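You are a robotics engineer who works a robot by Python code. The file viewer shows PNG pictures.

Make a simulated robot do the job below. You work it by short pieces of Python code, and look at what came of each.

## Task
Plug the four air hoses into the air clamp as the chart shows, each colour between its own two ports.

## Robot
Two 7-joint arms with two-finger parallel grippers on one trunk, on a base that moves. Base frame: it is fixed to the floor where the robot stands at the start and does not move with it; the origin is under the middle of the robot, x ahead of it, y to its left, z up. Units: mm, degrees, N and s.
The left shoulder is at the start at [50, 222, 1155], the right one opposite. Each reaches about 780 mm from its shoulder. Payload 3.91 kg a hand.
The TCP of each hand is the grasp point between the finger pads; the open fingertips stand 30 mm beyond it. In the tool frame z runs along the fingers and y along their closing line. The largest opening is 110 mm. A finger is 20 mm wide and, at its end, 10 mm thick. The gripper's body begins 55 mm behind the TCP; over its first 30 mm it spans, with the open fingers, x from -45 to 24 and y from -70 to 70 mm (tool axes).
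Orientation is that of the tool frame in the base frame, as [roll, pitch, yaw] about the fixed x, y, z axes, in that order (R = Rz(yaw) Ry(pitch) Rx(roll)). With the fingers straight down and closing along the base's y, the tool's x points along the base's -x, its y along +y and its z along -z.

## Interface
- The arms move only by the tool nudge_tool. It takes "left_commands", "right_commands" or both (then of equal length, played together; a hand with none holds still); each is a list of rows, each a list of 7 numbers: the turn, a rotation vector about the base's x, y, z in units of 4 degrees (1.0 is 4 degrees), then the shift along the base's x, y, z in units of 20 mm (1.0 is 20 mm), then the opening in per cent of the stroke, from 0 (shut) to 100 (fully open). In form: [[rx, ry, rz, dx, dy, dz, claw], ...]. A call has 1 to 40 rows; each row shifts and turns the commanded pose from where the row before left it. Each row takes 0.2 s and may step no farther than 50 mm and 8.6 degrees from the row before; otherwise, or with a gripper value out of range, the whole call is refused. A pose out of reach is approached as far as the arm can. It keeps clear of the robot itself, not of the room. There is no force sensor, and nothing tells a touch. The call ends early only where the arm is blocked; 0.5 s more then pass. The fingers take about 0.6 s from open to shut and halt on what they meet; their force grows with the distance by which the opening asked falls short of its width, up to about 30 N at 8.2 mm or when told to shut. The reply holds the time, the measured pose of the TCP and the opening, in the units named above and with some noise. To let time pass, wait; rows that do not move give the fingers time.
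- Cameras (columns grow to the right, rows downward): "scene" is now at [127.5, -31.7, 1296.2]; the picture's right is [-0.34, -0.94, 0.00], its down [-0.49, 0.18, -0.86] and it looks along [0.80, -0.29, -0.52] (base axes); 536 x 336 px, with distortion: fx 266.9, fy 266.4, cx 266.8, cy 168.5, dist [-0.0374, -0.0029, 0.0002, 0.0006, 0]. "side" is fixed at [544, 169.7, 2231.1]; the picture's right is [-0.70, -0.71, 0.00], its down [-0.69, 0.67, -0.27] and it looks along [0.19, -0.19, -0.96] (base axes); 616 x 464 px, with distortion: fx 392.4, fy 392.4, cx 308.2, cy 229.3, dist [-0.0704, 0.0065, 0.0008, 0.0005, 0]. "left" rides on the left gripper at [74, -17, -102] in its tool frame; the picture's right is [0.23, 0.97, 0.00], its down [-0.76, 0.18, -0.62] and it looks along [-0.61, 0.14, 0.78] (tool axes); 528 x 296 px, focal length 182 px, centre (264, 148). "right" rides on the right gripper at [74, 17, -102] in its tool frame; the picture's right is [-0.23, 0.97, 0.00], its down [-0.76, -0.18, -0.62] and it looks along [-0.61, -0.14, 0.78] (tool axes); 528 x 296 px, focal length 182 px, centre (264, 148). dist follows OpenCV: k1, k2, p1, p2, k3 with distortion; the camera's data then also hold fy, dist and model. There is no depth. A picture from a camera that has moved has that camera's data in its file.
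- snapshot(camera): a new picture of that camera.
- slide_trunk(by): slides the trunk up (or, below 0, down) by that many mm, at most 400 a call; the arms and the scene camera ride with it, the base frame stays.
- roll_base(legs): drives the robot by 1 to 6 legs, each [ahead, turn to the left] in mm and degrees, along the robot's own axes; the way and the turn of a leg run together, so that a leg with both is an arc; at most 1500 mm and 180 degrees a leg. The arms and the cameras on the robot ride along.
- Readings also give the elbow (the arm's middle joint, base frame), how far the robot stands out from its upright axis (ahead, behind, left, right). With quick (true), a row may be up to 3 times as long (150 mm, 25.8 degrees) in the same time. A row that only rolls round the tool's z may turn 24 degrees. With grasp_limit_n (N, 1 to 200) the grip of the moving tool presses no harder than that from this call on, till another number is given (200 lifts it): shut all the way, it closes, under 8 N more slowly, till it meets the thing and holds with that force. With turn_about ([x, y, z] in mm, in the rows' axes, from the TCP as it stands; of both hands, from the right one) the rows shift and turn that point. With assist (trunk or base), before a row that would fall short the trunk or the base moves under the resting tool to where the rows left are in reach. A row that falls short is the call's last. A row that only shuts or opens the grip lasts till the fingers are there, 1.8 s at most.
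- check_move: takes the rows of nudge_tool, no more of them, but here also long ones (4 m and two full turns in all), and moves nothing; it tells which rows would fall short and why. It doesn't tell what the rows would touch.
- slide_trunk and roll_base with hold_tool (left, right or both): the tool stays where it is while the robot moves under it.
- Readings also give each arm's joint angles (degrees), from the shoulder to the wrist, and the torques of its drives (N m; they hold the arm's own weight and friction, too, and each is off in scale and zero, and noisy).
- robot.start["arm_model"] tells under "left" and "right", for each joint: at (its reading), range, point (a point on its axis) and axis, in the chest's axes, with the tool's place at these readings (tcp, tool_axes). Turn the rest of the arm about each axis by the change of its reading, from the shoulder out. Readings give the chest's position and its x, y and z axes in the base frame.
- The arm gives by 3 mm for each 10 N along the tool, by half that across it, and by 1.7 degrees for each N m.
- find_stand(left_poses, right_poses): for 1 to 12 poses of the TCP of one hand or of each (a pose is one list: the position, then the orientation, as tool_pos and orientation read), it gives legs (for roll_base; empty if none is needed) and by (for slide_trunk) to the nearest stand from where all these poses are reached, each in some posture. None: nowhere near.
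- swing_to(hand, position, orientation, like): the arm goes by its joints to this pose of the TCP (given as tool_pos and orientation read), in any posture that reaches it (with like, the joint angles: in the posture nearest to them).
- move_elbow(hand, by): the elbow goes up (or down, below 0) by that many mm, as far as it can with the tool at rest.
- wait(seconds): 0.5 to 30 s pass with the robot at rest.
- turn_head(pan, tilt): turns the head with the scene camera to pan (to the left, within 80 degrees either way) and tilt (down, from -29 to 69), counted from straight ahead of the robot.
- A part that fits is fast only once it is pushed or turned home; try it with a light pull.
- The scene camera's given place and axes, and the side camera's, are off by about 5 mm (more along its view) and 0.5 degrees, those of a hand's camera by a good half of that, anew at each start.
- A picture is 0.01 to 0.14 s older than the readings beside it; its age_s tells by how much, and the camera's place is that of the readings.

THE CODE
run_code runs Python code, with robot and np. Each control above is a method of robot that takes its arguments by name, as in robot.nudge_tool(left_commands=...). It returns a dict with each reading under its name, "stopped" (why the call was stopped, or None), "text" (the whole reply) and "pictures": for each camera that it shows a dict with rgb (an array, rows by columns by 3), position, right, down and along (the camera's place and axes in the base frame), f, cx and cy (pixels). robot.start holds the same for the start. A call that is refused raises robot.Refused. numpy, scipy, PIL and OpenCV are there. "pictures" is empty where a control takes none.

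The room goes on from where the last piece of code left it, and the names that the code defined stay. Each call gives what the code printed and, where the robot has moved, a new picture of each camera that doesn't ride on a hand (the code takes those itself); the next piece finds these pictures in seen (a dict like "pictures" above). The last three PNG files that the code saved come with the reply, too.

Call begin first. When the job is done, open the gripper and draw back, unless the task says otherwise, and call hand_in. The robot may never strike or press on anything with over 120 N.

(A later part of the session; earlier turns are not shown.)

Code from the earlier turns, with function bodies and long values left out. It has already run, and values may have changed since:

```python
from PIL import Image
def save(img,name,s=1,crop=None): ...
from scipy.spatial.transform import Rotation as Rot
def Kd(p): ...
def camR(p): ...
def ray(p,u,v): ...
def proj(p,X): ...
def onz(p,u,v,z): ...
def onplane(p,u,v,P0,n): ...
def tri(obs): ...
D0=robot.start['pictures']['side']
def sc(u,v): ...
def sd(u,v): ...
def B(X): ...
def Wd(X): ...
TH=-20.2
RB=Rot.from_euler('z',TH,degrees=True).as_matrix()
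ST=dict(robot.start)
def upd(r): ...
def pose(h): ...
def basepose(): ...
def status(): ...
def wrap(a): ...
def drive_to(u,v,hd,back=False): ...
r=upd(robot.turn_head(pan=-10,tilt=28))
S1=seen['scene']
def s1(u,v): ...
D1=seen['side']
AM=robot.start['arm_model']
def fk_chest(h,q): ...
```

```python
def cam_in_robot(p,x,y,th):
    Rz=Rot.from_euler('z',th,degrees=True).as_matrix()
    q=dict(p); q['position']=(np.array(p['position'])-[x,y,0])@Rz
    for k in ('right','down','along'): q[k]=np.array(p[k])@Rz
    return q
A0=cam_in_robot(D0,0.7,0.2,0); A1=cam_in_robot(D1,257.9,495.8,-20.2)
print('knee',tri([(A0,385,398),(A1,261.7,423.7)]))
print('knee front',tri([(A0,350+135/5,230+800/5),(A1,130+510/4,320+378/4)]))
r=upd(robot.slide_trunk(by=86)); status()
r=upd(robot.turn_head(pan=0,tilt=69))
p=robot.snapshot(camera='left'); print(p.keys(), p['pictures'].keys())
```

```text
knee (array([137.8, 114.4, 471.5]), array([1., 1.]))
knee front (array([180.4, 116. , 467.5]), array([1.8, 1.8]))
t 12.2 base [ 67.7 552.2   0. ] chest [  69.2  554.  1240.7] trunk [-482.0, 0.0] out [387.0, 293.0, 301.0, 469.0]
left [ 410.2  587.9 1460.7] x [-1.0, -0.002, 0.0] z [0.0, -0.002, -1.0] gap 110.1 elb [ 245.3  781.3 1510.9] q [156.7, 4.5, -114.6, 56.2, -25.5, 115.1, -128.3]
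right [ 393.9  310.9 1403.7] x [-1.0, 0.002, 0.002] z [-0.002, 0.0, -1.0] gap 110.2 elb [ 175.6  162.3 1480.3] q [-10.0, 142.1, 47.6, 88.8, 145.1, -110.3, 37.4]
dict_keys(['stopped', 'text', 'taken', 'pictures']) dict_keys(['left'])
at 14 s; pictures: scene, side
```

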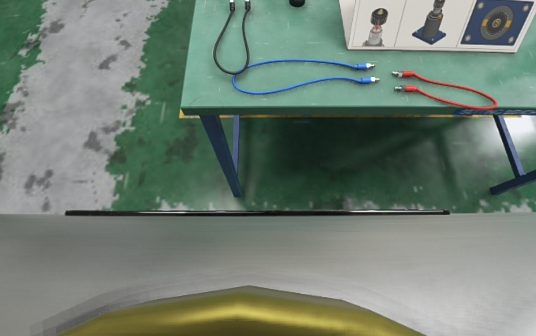

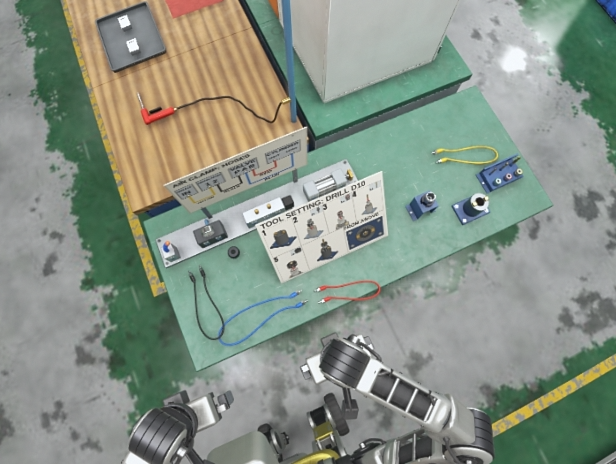

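```python
S2=seen['scene']
print('leg foot',B(onz(S2,238,197,0)), B(onz(S2,497,194,150)))
print('edge',B(onz(S2,181,108,850)),B(onz(S2,530,107,850)))
src=r'''
from scipy.optimize import least_squares
LIM={h:np.array(AM[h]['range']) for h in AM}
Z0={h:fk_chest(h,[0]*7) for h in AM}
def rod(a,t):
    K=np.array([[0,-a[2],a[1]],[a[2],0,-a[0]],[-a[1],a[0],0]]); return np.eye(3)+np.sin(t)*K+(1-np.cos(t))*K@K
def fkc(h,q):
    p0,R0,P0,A0=Z0[h]; R=np.eye(3);t=np.zeros(3);P=np.zeros((7,3));A=np.zeros((7,3))
    for i in range(7):
        P[i]=R@P0[i]+t;A[i]=R@A0[i]
        Ri=rod(A0[i],np.radians(q[i])); t=R@(P0[i]-Ri@P0[i])+t; R=R@Ri
    return R@p0+t,R@R0,P,A
def chest():
    return B(ST['chest position']), RB.T@np.array(ST['chest axes']).T
def mkchest(u,v,hd,z=1241): return np.array([u,v,z],float),Rot.from_euler('z',hd,degrees=True).as_matrix()
def fk(h,q,ch=None):
    c,Rc=ch if ch is not None else chest()
    p,R,P,A=fkc(h,q); return Rc@p+c,Rc@R,P@Rc.T+c,A@Rc.T
def ik(h,p,R,q0,ch=None,it=60,mar=1):
    q=np.array(q0,float); lo=LIM[h][:,0]+mar; hi=LIM[h][:,1]-mar
    if ch is None: ch=chest()
    for k in range(it):
        pp,RR,P,A=fk(h,q,ch)
        e=np.r_[p-pp,200*Rot.from_matrix(R@RR.T).as_rotvec()]
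        if np.linalg.norm(e)<0.05: return q,True
        J=np.r_[np.cross(A,pp-P).T,200*A.T]
        act=np.ones(7,bool)
        for _ in range(3):
            Ja=J*act; dq=np.degrees(Ja.T@np.linalg.solve(Ja@Ja.T+25*np.eye(6),e))
            bad=((q<=lo)&(dq<0))|((q>=hi)&(dq>0))
            if not bad.any(): break
            act&=~bad
        dq*=min(1,20/max(1e-9,abs(dq).max())); q=np.clip(q+dq,lo,hi)
    return q,np.linalg.norm(e)<0.5
def tool(yaw=0,tilt=0,side=0):
    # yaw about z; tilt>0: wrist leans towards the plug's forward direction; side>0: wrist leans to the right
    return Rot.from_euler('z',yaw,degrees=True).as_matrix()@Rot.from_euler('x',side,degrees=True).as_matrix()@Rot.from_euler('y',tilt,degrees=True).as_matrix()@np.diag([-1.,1,-1])
def box(c,hs,R=np.eye(3)): return (np.array(c,float),np.array(hs,float),R)
def bb(u0,u1,v0,v1,z0,z1): return box([(u0+u1)/2,(v0+v1)/2,(z0+z1)/2],[(u1-u0)/2,(v1-v0)/2,(z1-z0)/2])
OB={'card':box([735,153,984],[3,212,152],Rot.from_euler('y',29.7,degrees=True).as_matrix()),
 'hchart':bb(974,985,119,550,985,1236),'valve':bb(886,936,205,392,850,926),'sil':bb(900,922,285,350,926,948),
 'cyl':bb(886,952,-45,155,850,930),'reg':bb(886,950,466,570,850,928),'gauge':bb(895,930,498,542,928,978),'noz':bb(886,925,650,698,850,928),'noztip':bb(895,925,640,685,928,1003),
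 'bench':bb(505,1085,-700,740,800,850),'tools':bb(600,800,-660,-200,850,990),'pole':bb(1100,1160,60,140,850,2200)}
def sdist(X,b):
    d=np.abs((X-b[0])@b[2])-b[1]; return np.linalg.norm(np.maximum(d,0),axis=1)+np.minimum(d.max(1),0)
def grid(xs,ys,zs): return np.array([[x,y,z] for x in xs for y in ys for z in zs],float)
def handpts(h,gap=30):
    s=-1 if h=='left' else 1
    g=gap/2
    parts={'finger':(np.r_[grid([-10,10],[-g-10,-g,g,g+10],[30,15,0]),grid([-11,11],[-g-18,-g,g,g+18],[-20,-40,-55])],0),
     'body':(np.r_[grid([-45,-20,0,24],np.linspace(-70,70,8),[-55,-70,-85]),grid([-52,0,30],np.linspace(-66,66,7),[-100,-120])],0),
     'cam':(np.array([[83,s*19,-113.],[55,s*12,-125]]),22),'j7':(np.array([[0,0,-140.],[0,0,-160]]),38),'wrist':(np.array([[0,0,-190.]]),50)}
    return parts
def clear(h,p,R,P=None,gap=30,skip=(),full=False):
    parts={k:(X@R.T+p,r) for k,(X,r) in handpts(h,gap).items()}
    if P is not None:
        parts['fore']=(np.linspace(P[3],P[5],15),42); parts['elbow']=(P[3:4],58); parts['upper']=(np.linspace(P[1],P[3],10),48)
    res=[]
    for k,(X,r) in parts.items():
        for o,b in OB.items():
            if o in skip or (k,o) in skip or k in skip: continue
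            res.append((round(float(sdist(X,b).min()-r),1),k,o))
    res.sort()
    return res[:5] if full else res[0]
def iks(h,p,R,ch=None,n=60,seed=0):
    rng=np.random.default_rng(seed); out=[]
    for i in range(n):
        q,ok=ik(h,p,R,rng.uniform(LIM[h][:,0],LIM[h][:,1]),ch,it=50)
        if ok: out.append(q)
    return out
def margin(h,q): return float(np.minimum(q-LIM[h][:,0],LIM[h][:,1]-q).min())
'''
exec(src)
for h in ('left','right'):
    p,R,P,A=fk(h,ST[h+'_joint angles']); print(p-pose(h)[0])
for h,vp,vb in (('left',318,130),('left',318,230),('right',135,230),('right',25,230),('right',135,330)):
  for tilt in (12,):
    R=tool(0,tilt); p=np.array([858,vp,892])-24*R[:,2]
    ch=mkchest(345,vb,0)
    sol=iks(h,p,R,ch,n=60)
    sol=[(clear(h,p,R,fk(h,q,ch)[2],skip=('finger','body','cam','j7','wrist')),margin(h,q),q,fk(h,q,ch)[2][3]) for q in sol]
    sol.sort(key=lambda s:-s[0][0])
    print(h,vp,vb,tilt,clear(h,p,R,full=True))
    for s in sol[:4]: print('   ',*s)
```

```text
leg foot [527.7 701.7   0. ] [ 497.1 -531.3  150. ]
edge [493.6 736.8 850. ] [502.  -33.5 850. ]
[-1.6 -0.  -0.5]
[-1.4 -0.2  0.4]
left 318 130 12 [(6.7, 'cam', 'card'), (10.5, 'finger', 'valve'), (11.9, 'body', 'sil'), (18.4, 'finger', 'sil'), (21.5, 'wrist', 'hchart')]
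    (2.2, 'fore', 'card') 1.6026368104847961 [  98.5   13.7 -145.4   59.8  137.7  -62.9   23.7] [ 686.1  411.5 1267.9]
    (0.1, 'fore', 'card') 1.0 [ 98.7 -21.6 146.   59.9  44.7  63.7 162.8] [ 675.2  253.1 1267.1]
    (0.1, 'fore', 'card') 1.007667274079438 [ 98.7 -21.6 146.   59.9  44.7  63.7 162.8] [ 675.2  253.1 1267.1]
    (0.1, 'fore', 'card') 1.0 [ 98.7 -21.6 146.   59.9  44.7  63.7 162.8] [ 675.2  253.1 1267.1]
left 318 230 12 [(6.7, 'cam', 'card'), (10.5, 'finger', 'valve'), (11.9, 'body', 'sil'), (18.4, 'finger', 'sil'), (21.5, 'wrist', 'hchart')]
    (-0.6, 'fore', 'card') 8.490705630005522 [  94.2    2.5 -138.5   52.3  135.5  -66.9   32.7] [ 693.2  452.2 1247.9]
    (-2.7, 'fore', 'card') 13.373959806514137 [  92.6    4.2 -133.6   52.3  130.   -68.7   34.4] [ 693.2  459.6 1240.8]
    (-4.6, 'fore', 'card') 17.737503904492968 [  91.1    5.6 -129.3   52.4  -54.7   70.3 -144.2] [ 692.9  465.8 1234. ]
    (-8.4, 'fore', 'card') 26.11312896368689 [  87.9    7.8 -120.9   52.3  116.7  -73.7   38. ] [ 691.7  475.4 1219.9]
right 135 230 12 [(6.7, 'cam', 'card'), (8.5, 'finger', 'cyl'), (21.5, 'wrist', 'hchart'), (29.9, 'body', 'cyl'), (33.9, 'body', 'valve')]
    (-0.3, 'fore', 'card') 8.104767213154474 [  94.6    3.5 -138.9   53.2  135.5  -66.5   32.2] [ 693.1    2.9 1249.8]
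    (-2.5, 'fore', 'card') 13.377345773640684 [  92.8    5.3 -133.6   53.2  129.6  -68.4   34.1] [ 693.    -5.3 1242. ]
    (-4.9, 'fore', 'card') 17.938513019547315 [  91.2    6.8 -129.1   53.2  -55.2   70.2 -144.4] [ 692.6  -11.7 1234.7]
    (-9.3, 'fore', 'card') 25.853558485281553 [  88.2    8.8 -121.1   53.2  116.7  -73.5   37.6] [ 691.2  -21.  1221.2]
right 25 230 12 [(6.7, 'cam', 'card'), (8.5, 'finger', 'cyl'), (29.9, 'body', 'cyl'), (34.1, 'finger', 'bench'), (40.5, 'wrist', 'card')]
    (1.6, 'fore', 'card') 2.024655919857736 [  98.5   16.  -145.    60.2  136.3  -63.2   22.5] [ 683.5  -63.3 1267.5]
    (0.8, 'fore', 'card') 1.074721317159515 [  98.8  -19.7  145.9   60.2 -135.8  -63.4  -19. ] [ 678.2   97.5 1267.9]
    (0.8, 'fore', 'card') 1.0 [ 98.8 -19.6 146.   60.2  44.1  63.3 161.1] [ 678.2   97.4 1268.1]
    (0.8, 'fore', 'card') 1.0 [ 98.8 -19.6 146.   60.2  44.1  63.3 161.1] [ 678.2   97.4 1268.1]
right 135 330 12 [(6.7, 'cam', 'card'), (8.5, 'finger', 'cyl'), (21.5, 'wrist', 'hchart'), (29.9, 'body', 'cyl'), (33.9, 'body', 'valve')]
    (1.4, 'fore', 'card') 3.3497355928408012 [  98.    15.3 -143.7   60.   135.3  -63.6   23.9] [ 684.6   40.6 1265.5]
    (0.4, 'fore', 'card') 1.0 [ 98.7 -20.8 146.   60.   44.5  63.5 162.1] [ 676.4  202.9 1267.6]
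    (0.4, 'fore', 'card') 1.0 [ 98.7 -20.8 146.   60.   44.5  63.5 162.1] [ 676.4  202.9 1267.6]
    (0.4, 'fore', 'card') 1.0 [ 98.7 -20.8 146.   60.   44.5  63.5 162.1] [ 676.4  202.9 1267.5]
at 14 s; pictures: none, as the robot has not moved
```

```python
src2=r'''
GR={'left':100.,'right':100.}
def eul(R): return [float(x) for x in Rot.from_matrix(RB@R).as_euler('xyz',degrees=True)]
def Q(h): return np.array(ST[h+'_joint angles'],float)
def swing(h,p,R,like=None):
    kw=dict(hand=h,position=[float(x) for x in Wd(p)],orientation=eul(R))
    if like is not None: kw['like']=[float(x) for x in like]
    return upd(robot.swing_to(**kw))
def mkrows(h,dp,rv,n,grip):
    dpw=Wd(dp)/n/20; rvw=np.degrees(Wd(rv))/n/4
    return [[float(x) for x in (*rvw,*dpw,grip)] for i in range(n)]
def rel(d,step=20,astep=5,hold=0,**kw):
    # d: {hand:(dp, rotvec(rad))} in the bench frame
    n=1
    for h,(dp,rv) in d.items():
        n=max(n,int(np.ceil(np.linalg.norm(dp)/step)),int(np.ceil(np.degrees(np.linalg.norm(rv))/astep)))
    rows={h:mkrows(h,np.array(dp,float),np.array(rv,float),n,GR[h])+[[0,0,0,0,0,0,GR[h]]]*hold for h,(dp,rv) in d.items()}
    for i in range(0,n+hold,40):
        r=upd(robot.nudge_tool(**{h+'_commands':rows[h][i:i+40] for h in rows},**kw))
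        if r.get('stopped'): break
    return r
def go(tg,step=20,astep=5,chk=True,**kw):
    d={}
    for h,(p,R) in tg.items():
        p0,R0=pose(h); p=p0 if p is None else np.array(p,float); R=R0 if R is None else R
        d[h]=(p-p0,Rot.from_matrix(R@R0.T).as_rotvec())
    r=rel(d,step,astep,**kw)
    for h,(p,R) in tg.items():
        p0,R0=pose(h)
        e=0 if p is None else np.linalg.norm(p0-p); a=0 if R is None else np.degrees(Rot.from_matrix(R@R0.T).magnitude())
        if e>3 or a>1.5:
            print('OFF',h,p0,p,a)
            if chk: raise RuntimeError('not reached')
    return r
def mv(h,p=None,R=None,**kw): return go({h:(p,R)},**kw)
def sh(h,dp,**kw): return rel({h:(np.array(dp,float),np.zeros(3))},**kw)
def grip(h,mm,n=2,**kw):
    GR[h]=float(np.clip(mm/1.1,0,100))
    r=upd(robot.nudge_tool(**{h+'_commands':[[0,0,0,0,0,0,GR[h]]]*n},**kw)); return ST[h+'_finger_gap']
PICS=[]
def snap(c):
    p=robot.snapshot(camera=c)['pictures'][c]; p=dict(p); p['cam']=c
    if c in('left','right'): p['tool']=pose(c)
    p['id']=len(PICS); PICS.append(p); return p
def snapavg(c,n=4):
    ps=[robot.snapshot(camera=c)['pictures'][c] for i in range(n)]; p=dict(ps[-1]); p['cam']=c
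    p['rgb']=np.clip(np.mean([q['rgb'].astype(float) for q in ps],0)+.5,0,255).astype(np.uint8)
    for k in('position','right','down','along'): p[k]=np.mean([q[k] for q in ps],0)
    if c in('left','right'): p['tool']=pose(c)
    p['id']=len(PICS); PICS.append(p); return p
def clr(h,gap=None,**kw):
    p,R=pose(h); return clear(h,p,R,fk(h,Q(h))[2],gap=ST[h+'_finger_gap'] if gap is None else gap,full=True,**kw)
def simpath(h,wps,q=None,ch=None,gap=30,skip=(),verbose=True):
    q=Q(h) if q is None else q; p0,R0=fk(h,q,ch)[:2]; out=[]
    for p,R in wps:
        p=np.array(p,float); rv=Rot.from_matrix(R@R0.T).as_rotvec(); n=max(1,int(np.linalg.norm(p-p0)/15),int(np.degrees(np.linalg.norm(rv))/5))
        worst=(1e9,); okk=True; m=1e9
        for i in range(1,n+1):
            pi=p0+(p-p0)*i/n; Ri=Rot.from_rotvec(rv*i/n).as_matrix()@R0
            q,ok=ik(h,pi,Ri,q,ch); okk&=bool(ok); m=min(m,margin(h,q)); worst=min(worst,clear(h,pi,Ri,fk(h,q,ch)[2],gap,skip))
        if verbose: print(h,p,'ok',okk,'margin',round(m,1),worst,q)
        out.append((okk,m,worst,q)); p0,R0=p,R
    return out
'''
exec(src2)
upd(robot.turn_head(pan=0,tilt=35))
for h,v in (('left',720),('right',380)):
    p=np.array([520,v,1250.]);R=tool(0,0)
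    sol=iks(h,p,R,n=80); sol.sort(key=lambda q:-margin(h,q))
    for q in sol[:8]: print(h,q,margin(h,q),fk(h,q)[2][3])
for h,v in (('left',720),('right',380)):
    p=np.array([520,v,1100.]);R=tool(0,0)
    sol=iks(h,p,R,n=80); sol.sort(key=lambda q:-margin(h,q))
    for q in sol[:8]: print(h,q,margin(h,q),fk(h,q)[2][3])
```

```text
left [ 136.4   31.2 -119.8   87.3  -51.7   90.6 -134.2] 24.42176688322695 [ 308.2  915.6 1424.7]
left [ 135.5   31.6 -118.4   87.3  -52.6   91.3 -133.6] 23.713800409312313 [ 310.1  917.3 1421.4]
left [ 139.5   29.4 -125.    87.3  131.8  -88.    43.7] 22.04244027583229 [ 301.2  908.2 1436.7]
left [ 133.2   32.5 -114.9   87.3  -54.8   93.1 -132.3] 21.906776868259513 [ 314.8  921.3 1412.9]
left [ 132.1   33.  -113.2   87.3  -55.9   93.9 -131.7] 21.053521091247646 [ 317.   922.9 1409. ]
left [ 140.4   28.8 -126.4   87.3  132.8  -87.3   43. ] 20.57083014846954 [ 299.2  905.8 1440.2]
left [ 131.2   33.2 -111.8   87.3  123.3  -94.7   48.8] 20.341027475230078 [ 318.9  924.1 1405.7]
left [ 130.7   33.4 -111.    87.3  122.9  -95.1   49. ] 19.938851256536807 [ 319.9  924.8 1403.9]
right [ 136.3   32.5 -119.8   87.7  -52.4   91.1 -134.8] 23.880878030594843 [ 306.1  186.8 1422.2]
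right [ 135.4   32.9 -118.3   87.6  -53.3   91.9 -134.2] 23.149023942195157 [ 308.1  185.  1418.7]
right [ 139.9   30.5 -125.5   87.6  131.4  -88.2   42.9] 21.471316149174243 [ 298.5  194.9 1435.7]
right [ 131.7   34.4 -112.5   87.6  -56.8   94.8 -132.2] 20.237161726778353 [ 315.5  179.1 1405.2]
right [ 131.4   34.5 -112.2   87.7  123.   -94.9   47.9] 20.069834853510145 [ 316.   178.9 1404.4]
right [ 140.8   30.  -127.    87.6  132.4  -87.5   42.2] 19.964453720209832 [ 296.5  197.3 1439.2]
right [ 131.1   34.6 -111.7   87.7  122.7  -95.2   48.1] 19.80763099273514 [ 316.6  178.4 1403.2]
right [ 127.9   35.5 -106.8   87.7  -60.1   97.7 -130.4] 17.330480807072007 [ 322.8  174.7 1391.6]
left [ 114.1   38.2 -112.8   99.8  -72.5   80.  -123.8] 34.21390285598143 [ 346.   946.1 1333.9]
left [ 115.    37.9 -113.9   99.8  -71.9   79.3 -124. ] 33.08651602904331 [ 345.4  945.  1337.1]
left [ 118.9   36.3 -119.4   99.8  111.4  -75.9   54.8] 27.59979070020519 [ 342.6  938.7 1353.1]
left [ 119.1   36.2 -119.7   99.8  111.6  -75.7   54.7] 27.340410312346677 [ 342.5  938.4 1353.9]
left [ 121.9   34.9 -123.6   99.8  114.1  -73.2   53.6] 23.394933586256954 [ 340.3  932.9 1365.4]
left [ 123.    34.2 -125.2   99.8  -64.8   72.1 -126.9] 21.752856141836176 [ 339.3  930.4 1370.2]
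left [ 123.5   34.  -125.9   99.8  -64.4   71.7 -127.1] 21.140740703590183 [ 338.9  929.3 1372. ]
left [ 124.2   33.5 -126.9   99.8  -63.7   71.  -127.5] 20.081430334282615 [ 338.3  927.5 1375.1]
right [ 114.    39.7 -112.6  100.1  -73.    80.6 -124.6] 34.4460279463793 [ 342.4  156.1 1331.5]
right [ 119.4   37.6 -120.   100.1  111.2  -76.    53.8] 26.95849262707982 [ 338.8  164.2 1352.8]
right [ 119.5   37.5 -120.2  100.1  111.3  -75.8   53.7] 26.790864705734492 [ 338.7  164.4 1353.3]
right [ 104.1   41.8  -99.3  100.1  -79.7   88.3 -122.7] 26.66498104912658 [ 347.8  148.2 1294.8]
right [ 122.4   36.1 -124.3  100.1  113.9  -73.3   52.6] 22.717017778003665 [ 336.6  170.  1365.1]
right [ 122.7   35.9 -124.7  100.1  -65.8   73.  -127.5] 22.252638333466464 [ 336.3  170.7 1366.4]
right [ 123.3   35.6 -125.7  100.1  -65.2   72.4 -127.8] 21.340372991740438 [ 335.8  172.1 1369.1]
right [ 124.9   34.6 -128.   100.1  -63.6   70.9 -128.6] 18.989659212939074 [ 334.5  176.1 1376. ]
at 15 s; pictures: scene, side
```

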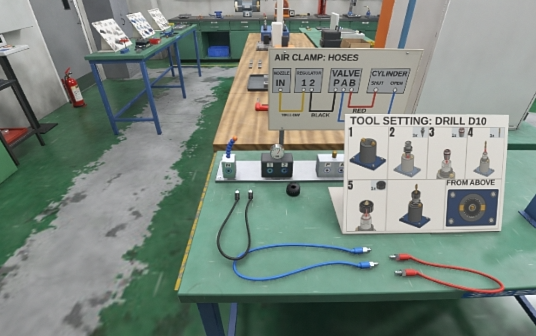

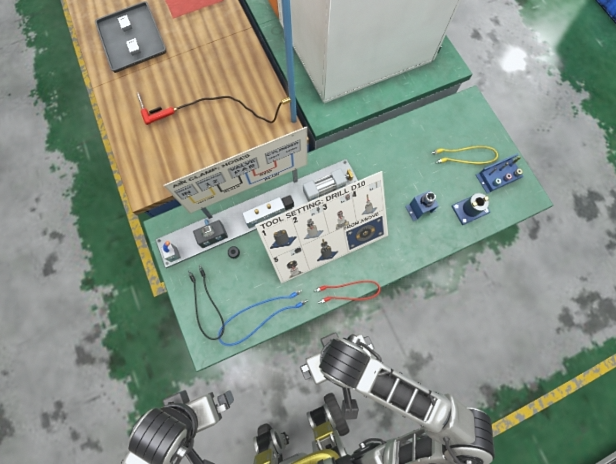

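```python
r=swing('left',[450,740,1280],tool(),like=[136,31,-120,87,128,-90,46]); status()
r=swing('right',[450,360,1280],tool(),like=[136,31,-120,87,128,-90,46]); status()
```

```text
t 20.2 base [ 67.7 552.2   0. ] chest [  69.2  554.2 1240.9] trunk [-482.0, 0.0] out [428.0, 293.0, 476.0, 468.0]
left [ 450.3  739.4 1280.7] x [-1.0, -0.002, 0.002] z [-0.002, 0.002, -1.0] gap 110.1 elb [ 269.   956.4 1424.5] q [143.1, 41.3, -114.3, 100.9, 129.8, -96.8, 53.5]
right [ 393.1  312.4 1403.6] x [-1.0, -0.0, 0.002] z [-0.002, 0.002, -1.0] gap 110.2 elb [ 175.6  162.3 1480.3] q [-9.9, 142.1, 47.6, 88.7, 145.2, -110.3, 37.4]
Traceback (most recent call last):
  File "code10", line 3, in <module>
    r=swing('right',[450,360,1280],tool(),like=[136,31,-120,87,128,-90,46]); status()
Refused: it found no way there; nothing moved
at 20 s; pictures: scene, side
```

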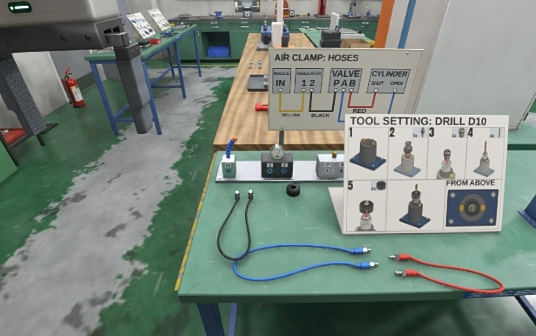

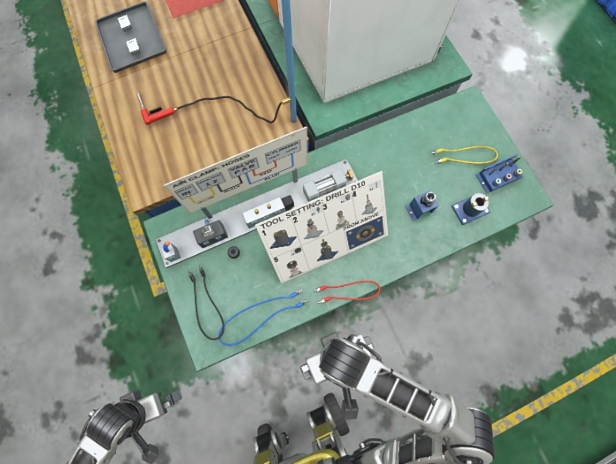

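```python
qa=Q('right'); qb=np.array([143,41,-114,100,130,-96,53.])
for s in np.linspace(0,1,7):
    q=qa+(qb-qa)*s; p,R,P,A=fk('right',q); print(q,p,np.round(R[:,2],2).tolist(),P[3],clear('right',p,R,P,110))
```

```text
[  -9.9  142.1   47.6   88.7  145.2 -110.3   37.4] [ 391.7  312.3 1404.6] [0.0, 0.0, -1.0] [ 174.6  160.8 1478.8] (480.5, 'finger', 'card')
[  15.6  125.2   20.7   90.6  142.7 -107.9   40. ] [ 357.1  183.4 1397.3] [0.17, 0.24, -0.96] [  89.7   93.  1416.9] (495.2, 'finger', 'card')
[  41.1  108.4   -6.3   92.5  140.1 -105.5   42.6] [ 353.6  128.2 1333.5] [0.24, 0.51, -0.83] [  74.    48.9 1323.2] (451.9, 'finger', 'bench')
[  66.5   91.5  -33.2   94.3  137.6 -103.2   45.2] [ 397.   162.9 1278.9] [0.14, 0.69, -0.71] [ 128.7   34.2 1255.1] (379.4, 'finger', 'bench')
[  92.    74.7  -60.1   96.2  135.1 -100.8   47.8] [ 440.3  255.6 1267. ] [-0.04, 0.68, -0.73] [ 214.2   49.6 1254.3] (356.8, 'finger', 'bench')
[117.5  57.9 -87.1  98.1 132.5 -98.4  50.4] [ 452.2  344.4 1273.6] [-0.11, 0.44, -0.89] [ 274.3   90.7 1322.9] (349.5, 'body', 'card')
[ 143.   41. -114.  100.  130.  -96.   53.] [ 452.8  372.3 1283.9] [0.01, 0.02, -1.0] [ 268.2  150.6 1425. ] (366.2, 'finger', 'card')
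at 20 s; pictures: none, as the robot has not moved
```

```python
for s in (1/3,2/3,1):
    q=qa+(qb-qa)*s; p,R,P,A=fk('right',q)
    r=swing('right',p,R,like=q); print(Q('right'))
r=go({'right':([450,360,1280],tool())}); status()
```

```text
[  40.2  112.4   -9.4   92.8  143.1 -103.1   39.2]
[  93.8   74.9  -62.3   96.3  135.5 -100.4   47.6]
[ 143.2   40.9 -114.    99.8  130.2  -96.2   52.9]
t 27.7 base [ 67.7 552.2   0. ] chest [  71.   554.7 1240.5] trunk [-482.0, 0.0] out [428.0, 293.0, 476.0, 481.0]
left [ 450.3  739.6 1280.5] x [-1.0, -0.002, 0.002] z [-0.002, 0.002, -1.0] gap 110.1 elb [ 270.7  959.6 1421.2] q [143.1, 41.3, -114.3, 101.0, 129.7, -96.7, 53.5]
right [ 451.9  361.3 1280.1] x [-1.0, 0.0, 0.0] z [-0.0, 0.002, -1.0] gap 110.2 elb [ 267.3  144.7 1420.7] q [143.2, 42.5, -114.5, 101.1, 129.3, -97.2, 52.6]
at 28 s; pictures: scene, side
```

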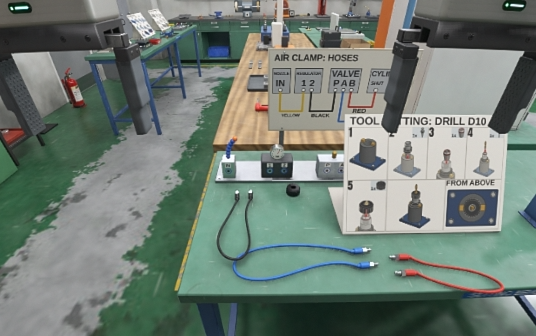

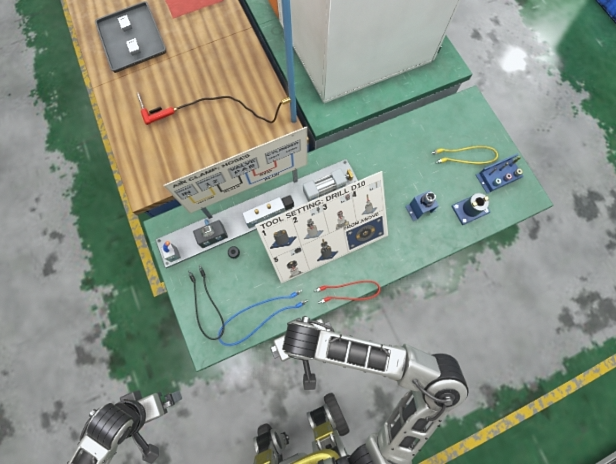

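```python
r=drive_to(170,400,0); status()
r=upd(robot.roll_base(legs=[[120,0]])); status()
```

```text
[[0.0, -56.09339438527313], [183.42715846438642, 0.0], [0.0, 56.09339438527314]]
t 34.4 base [170.3 400.4  -1.4] chest [ 174.9  401.6 1241.2] trunk [-483.0, 0.0] out [427.0, 293.0, 476.0, 481.0]
left [ 557.2  576.3 1279.6] x [-1.0, 0.026, 0.003] z [-0.003, 0.0, -1.0] gap 110.1 elb [ 382.9  800.6 1425.9] q [143.0, 41.4, -114.2, 101.0, 129.7, -96.8, 53.5]
right [ 547.8  197.6 1281.2] x [-1.0, 0.024, 0.0] z [0.0, 0.003, -1.0] gap 110.2 elb [ 359.4  -15.2 1420.4] q [143.1, 42.6, -114.2, 101.2, 129.2, -97.2, 52.7]
t 36.2 base [290.4 398.2  -1.3] chest [ 290.5  396.4 1241.4] trunk [-483.0, 0.0] out [427.0, 293.0, 476.0, 481.0]
left [ 674.4  573.4 1280.1] x [-1.0, 0.024, 0.002] z [-0.002, 0.0, -1.0] gap 110.1 elb [ 498.6  796.6 1423.7] q [143.0, 41.4, -114.2, 101.0, 129.7, -96.8, 53.5]
right [ 665.3  195.6 1280.5] x [-1.0, 0.023, 0.002] z [-0.002, 0.004, -1.0] gap 110.2 elb [ 477.6  -18.6 1421.4] q [143.1, 42.6, -114.2, 101.1, 129.2, -97.2, 52.7]
at 36 s; pictures: scene, side
```

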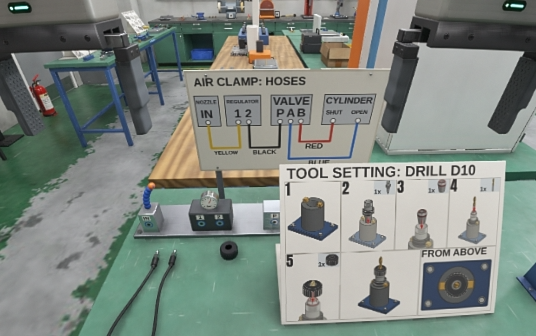

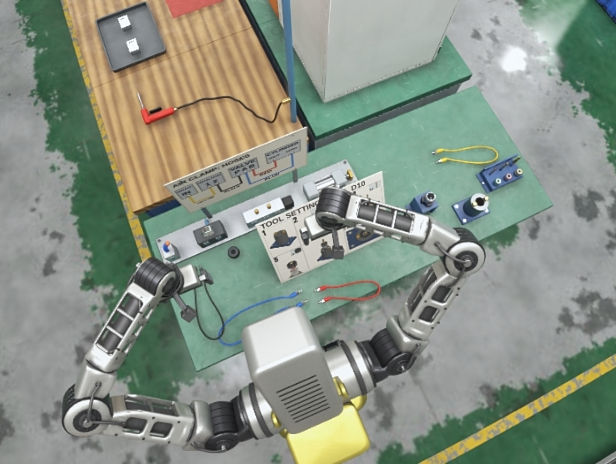

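```python
from PIL import ImageDraw
def view(p,name,crop=None,s=3,marks=None,rot=None,tick=None,gain=1.0,gamma=1.0):
    img=p['rgb']; H,Wi=img.shape[:2]
    if gain!=1 or gamma!=1: img=np.clip(255*(img/255.*gain)**gamma,0,255).astype(np.uint8)
    x0,y0,x1,y1=crop if crop is not None else (0,0,Wi,H)
    x0,y0,x1,y1=int(max(0,x0)),int(max(0,y0)),int(min(Wi,x1)),int(min(H,y1))
    im=Image.fromarray(np.ascontiguousarray(img[y0:y1,x0:x1])).resize(((x1-x0)*s,(y1-y0)*s),Image.BICUBIC if s>5 else Image.LANCZOS)
    if rot is None: rot=False
    if rot: im=im.rotate(180)
    def T(u,v):
        a,b=(u-x0+.5)*s,(v-y0+.5)*s
        return (im.width-a,im.height-b) if rot else (a,b)
    d=ImageDraw.Draw(im)
    tick=tick or (50 if s<=3 else 20 if s<=6 else 10 if s<=12 else 5)
    for u in range((x0//tick+1)*tick,x1,tick):
        a,_=T(u,y0); d.line([a,0,a,8],fill=(255,255,0)); d.text((a+2,6),str(u),fill=(255,255,0)); d.line([a,im.height-8,a,im.height],fill=(255,255,0))
    for v in range((y0//tick+1)*tick,y1,tick):
        _,b=T(x0,v); d.line([0,b,8,b],fill=(255,255,0)); d.text((10,b-5),str(v),fill=(255,255,0)); d.line([im.width-8,b,im.width,b],fill=(255,255,0))
    for m in (marks or []):
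        m=np.atleast_2d(m)
        if len(m)==1:
            a,b=T(*m[0]); d.line([a-5,b,a+5,b],fill=(255,0,255)); d.line([a,b-5,a,b+5],fill=(255,0,255))
        else: d.line([T(*x) for x in m],fill=(255,0,255))
    if name: im.save(name)
    return im
def pj(p,X): return proj(p,Wd(X))
simpath('left',[([800,600,1100],tool()),([810,600,980],tool())],gap=110)
mv('left',[800,600,1100],tool()); L1=snapavg('left')
mv('left',[810,600,980],tool()); L2=snapavg('left')
status()
view(L1,'a.png',rot=True); view(L2,'b.png',rot=True)
```

```text
left [ 800.  600. 1100.] ok True margin 19.8 (108.2, 'finger', 'noztip') [ 117.8   35.9 -123.6   85.5  114.1  -76.7   41.5]
left [810. 600. 980.] ok True margin 19.6 (51.2, 'body', 'noztip') [ 104.2   32.8 -127.4   81.4  108.   -63.5   41.7]
t 40.8 base [290.7 398.2  -1.3] chest [ 292.   397.7 1242.5] trunk [-483.0, 0.0] out [562.0, 293.0, 450.0, 482.0]
left [810.6 599.6 979.2] x [-1.0, 0.0, 0.0] z [-0.0, 0.002, -1.0] gap 110.1 elb [ 604.2  763.6 1280.2] q [101.5, 34.2, -122.9, 81.5, 104.3, -65.8, 43.0]
right [ 667.   195.2 1280.5] x [-1.0, 0.023, 0.002] z [-0.002, 0.004, -1.0] gap 110.2 elb [ 476.2  -16.4 1420.8] q [143.0, 42.7, -114.3, 101.3, 129.1, -97.1, 52.8]
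at 41 s; pictures: scene, side, a.png, b.png
```

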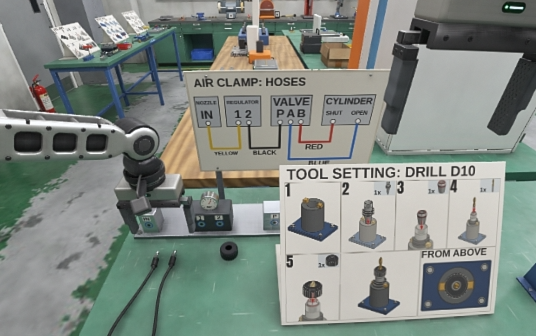

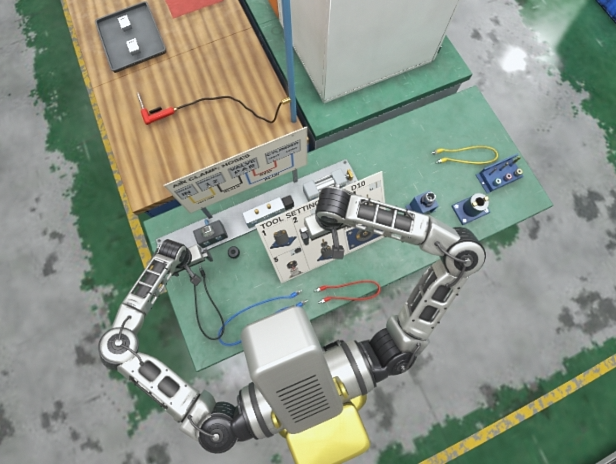

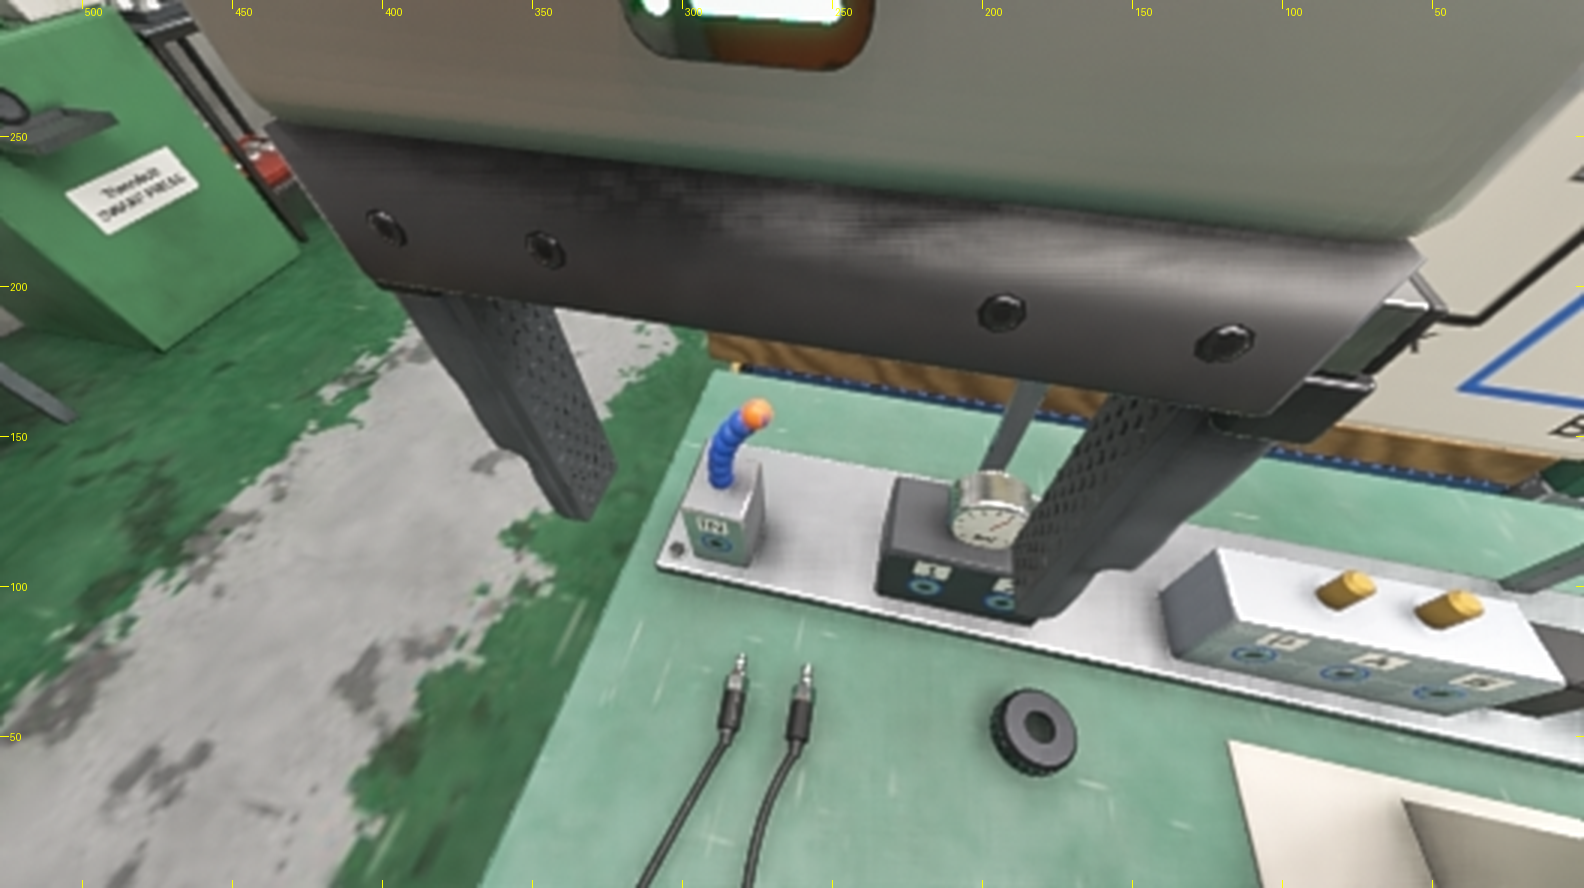

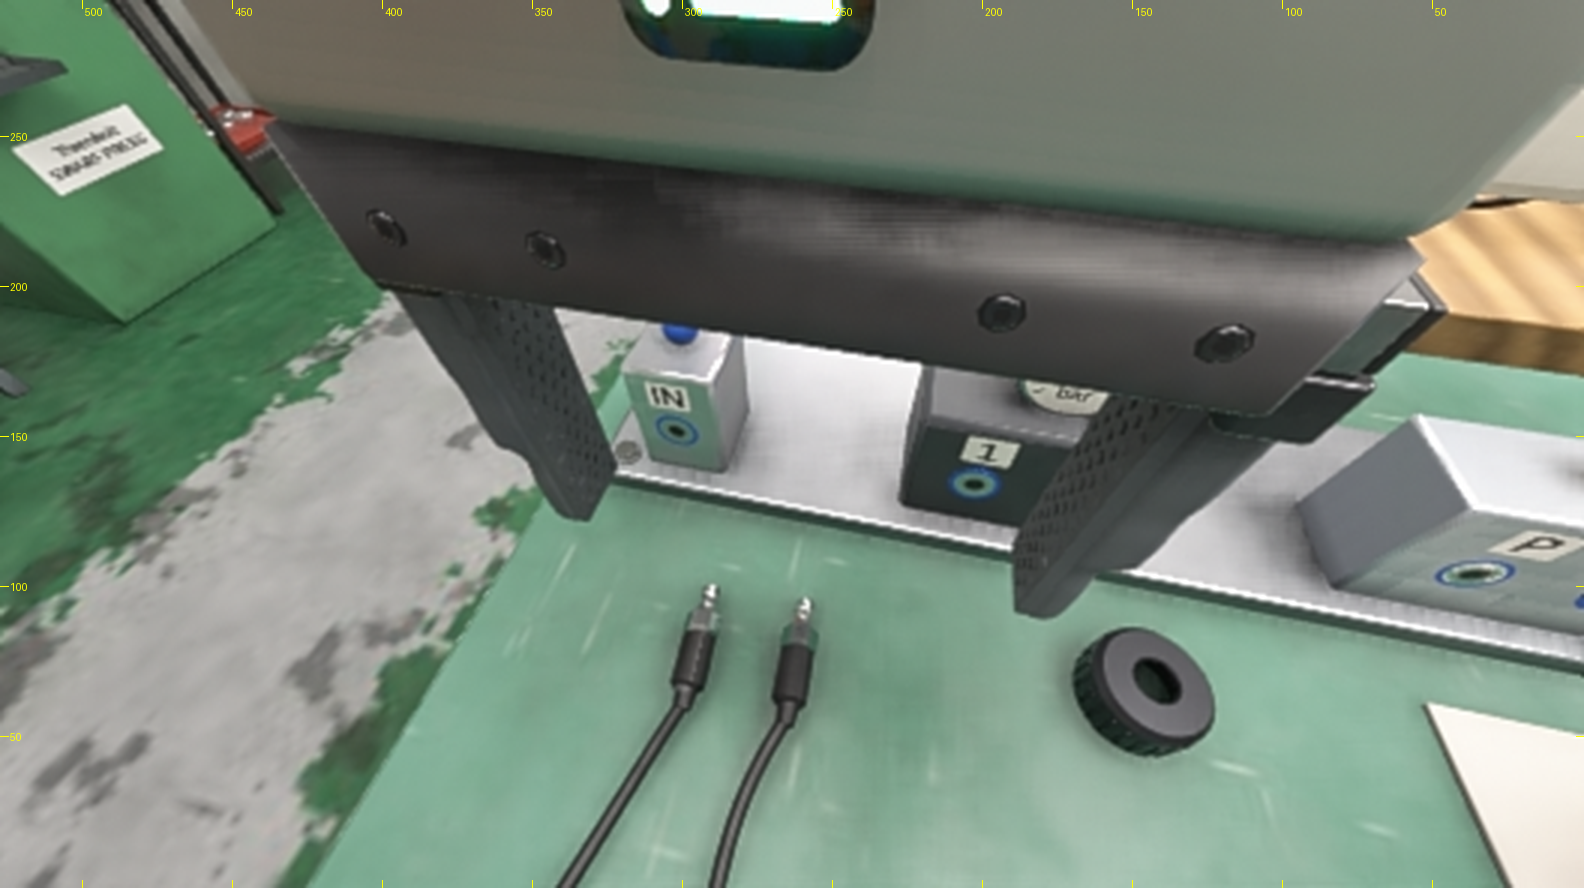

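```python
wps=[([800,560,1060],tool(-45,-10)),([810,440,1000],tool(-85,-30))]
o=simpath('left',wps,gap=110)
assert all(x[0] and x[2][0]>15 for x in o)
mv('left',*wps[0]); L3=snapavg('left')
mv('left',*wps[1]); L4=snapavg('left')
status()
view(L3,'a.png',rot=True); view(L4,'b.png',rot=True)
```

```text
left [ 800.  560. 1060.] ok True margin 24.7 (50.3, 'finger', 'noztip') [ 108.7   39.3 -115.7   93.4  103.   -66.1    5.9]
left [ 810.  440. 1000.] ok True margin 32.5 (29.0, 'finger', 'gauge') [  89.2   30.3 -103.6   81.9  111.1  -51.6  -41.1]
t 45.6 base [290.7 398.2  -1.3] chest [ 291.6  397.2 1238.7] trunk [-483.0, 0.0] out [587.0, 293.0, 425.0, 481.0]
left [ 809.9  438.5 1000.4] x [-0.072, 0.861, -0.503] z [0.044, -0.501, -0.864] gap 110.1 elb [ 615.3  741.6 1233.1] q [90.1, 30.3, -104.2, 82.0, 112.2, -51.6, -41.5]
right [ 666.8  195.2 1280.7] x [-1.0, 0.023, 0.002] z [-0.002, 0.004, -1.0] gap 110.2 elb [ 478.   -15.9 1417.4] q [143.3, 42.4, -114.0, 100.6, 129.5, -97.7, 52.5]
at 46 s; pictures: scene, side, a.png, b.png
```

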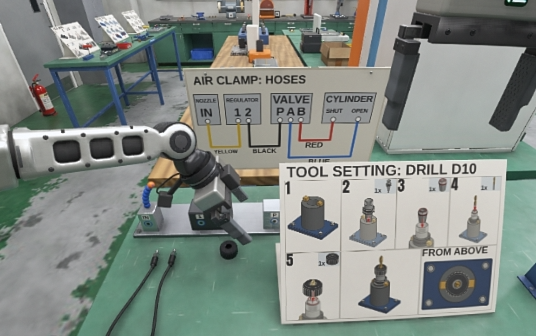

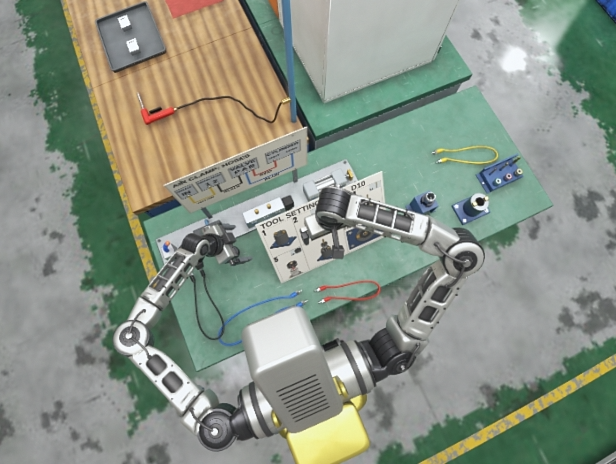

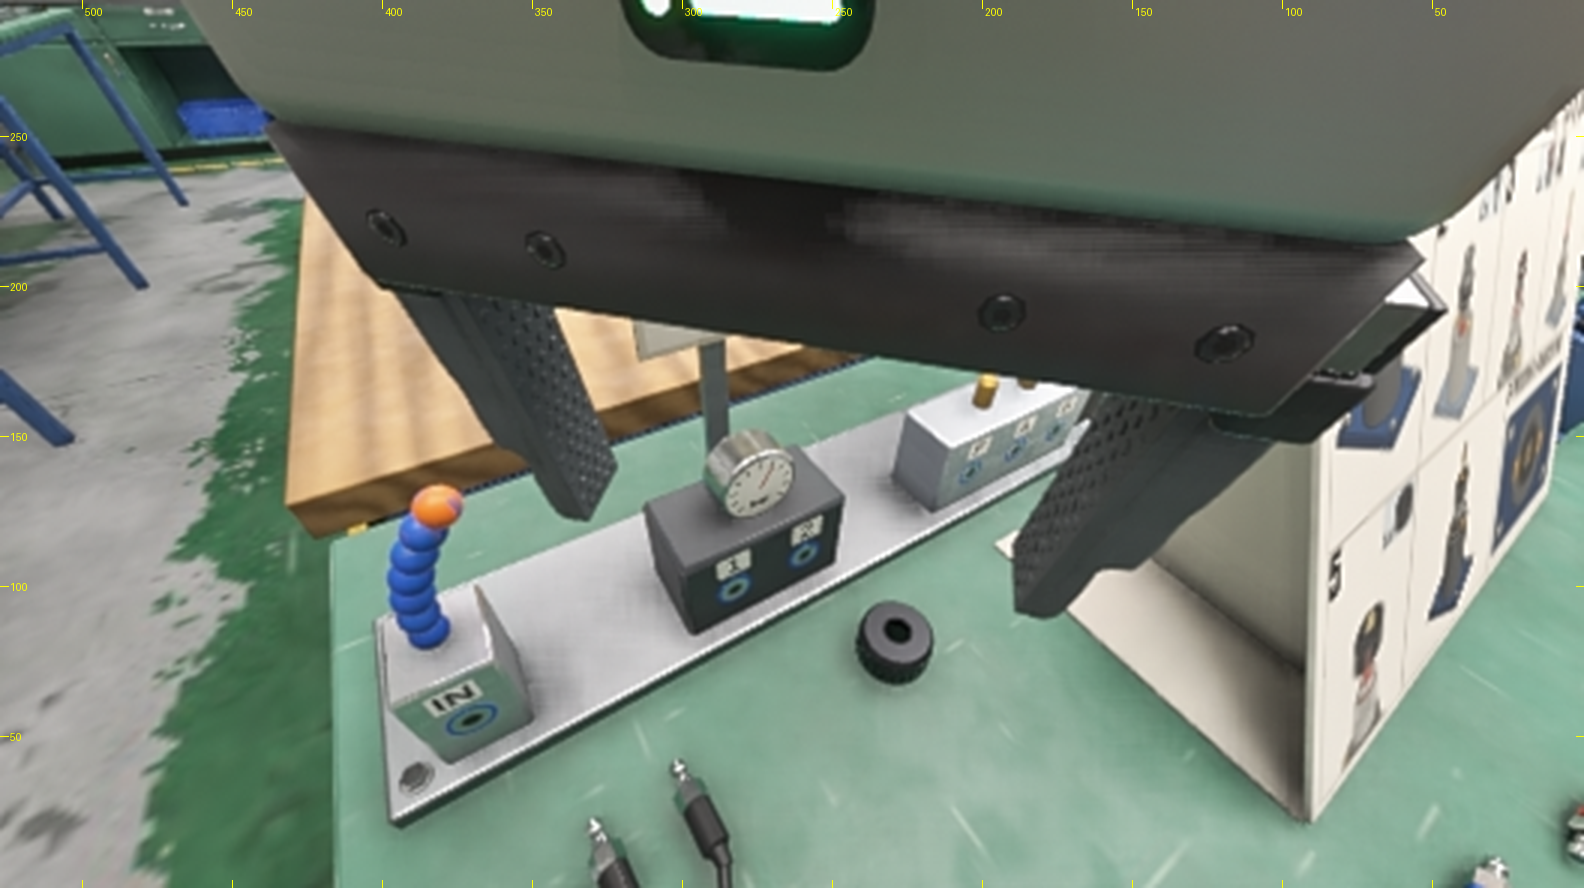

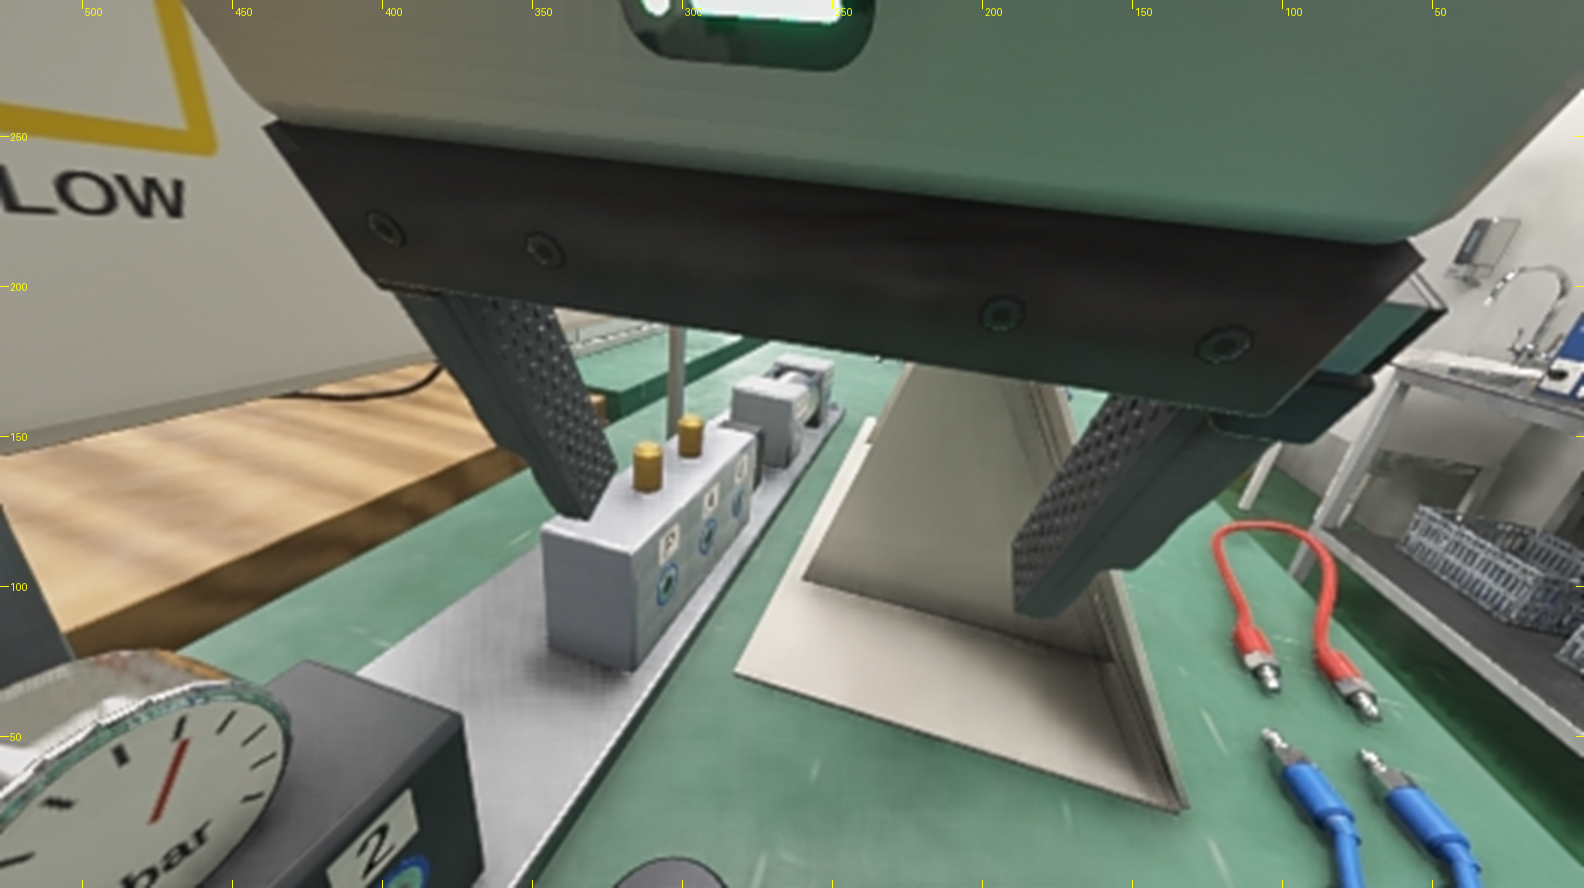

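```python
def rp(p,x,y,crop=None,s=3):
    H,Wi=p['rgb'].shape[:2]; x0,y0,x1,y1=crop or (0,0,Wi,H)
    return (p, x1-x/s-.5, y1-y/s-.5)
def T_(*obs):
    X,e=tri(obs); return B(X),e
print('foot corner',*T_(rp(L1,1229,741),rp(L2,1425,704),rp(L3,995,543),rp(L4,735,673)))
print('front corner',*T_(rp(L3,1309,822),rp(L4,1187,809)))
print('rib1 foot',*T_(rp(L1,1403,800),rp(L4,803,579)))
print('rib1 foot',B(onz(*rp(L4,803,579),853)),B(onz(*rp(L4,1113,660),853)),'rib2',B(onz(*rp(L4,868,445),853)),'foot far',B(onz(*rp(L4,866,420),853)))
for xy in [(803,579),(868,445),(908,364)]: print('rib edge',B(onplane(*rp(L4,*xy),Wd([0,279,0]),RB[:,1])))
print('IN',*T_(rp(L1,716,543),rp(L2,676,430),rp(L3,472,719)))
print('1',*T_(rp(L1,925,586),rp(L2,974,484),rp(L3,735,588)))
print('2',*T_(rp(L1,1002,602),rp(L3,805,553)))
print('P',*T_(rp(L1,1254,654),rp(L2,1475,573),rp(L3,971,470),rp(L4,668,583)))
print('A',*T_(rp(L1,1346,673),rp(L3,1016,449),rp(L4,709,537)))
print('B',*T_(rp(L1,1441,692),rp(L3,1056,431),rp(L4,739,502)))
print('sil',*T_(rp(L1,1358,580),rp(L3,987,380),rp(L4,647,447)))
print('valve corner',*T_(rp(L1,1233,608),rp(L2,1474,511),rp(L3,941,450),rp(L4,632,555)))
view(L4,'a.png',(150,90,290,190),s=10,rot=True)
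view(L2,'b.png',(240,40,320,110),s=14,rot=True)
```

```text
foot corner [845.8 348.5 841.9] [1.6 2.7 1.2 2.9]
front corner [650.1 361.4 858.1] [1.3 1.3]
rib1 foot [834.3 261.4 842.1] [1.7 1.7]
rib1 foot [830.  277.5 853. ] [654.6 274.4 853. ] rib2 [827.   31.1 853. ] foot far [841.  -46.2 853. ]
rib edge [829.7 279.  854.1]
rib edge [805.8 279.  947.8]
rib edge [793.6 279.  994.3]
IN [879.4 670.6 887.9] [2.3 1.2 2.8]
1 [882.2 536.3 884.5] [1.8 1.5 2.5]
2 [890.4 484.1 868.4] [0.8 0.8]
P [882.6 351.2 885.6] [1.  2.3 1.2 1.7]
A [885.6 297.6 878.2] [0.6 0.9 0.7]
B [885.1 251.5 878.6] [1.5 1.9 1.1]
sil [906.8 330.8 941.5] [1.2 2.  1.1]
valve corner [887.4 379.4 916.8] [3.2 4.4 5.5 1.8]
at 46 s; pictures: a.png, b.png
```

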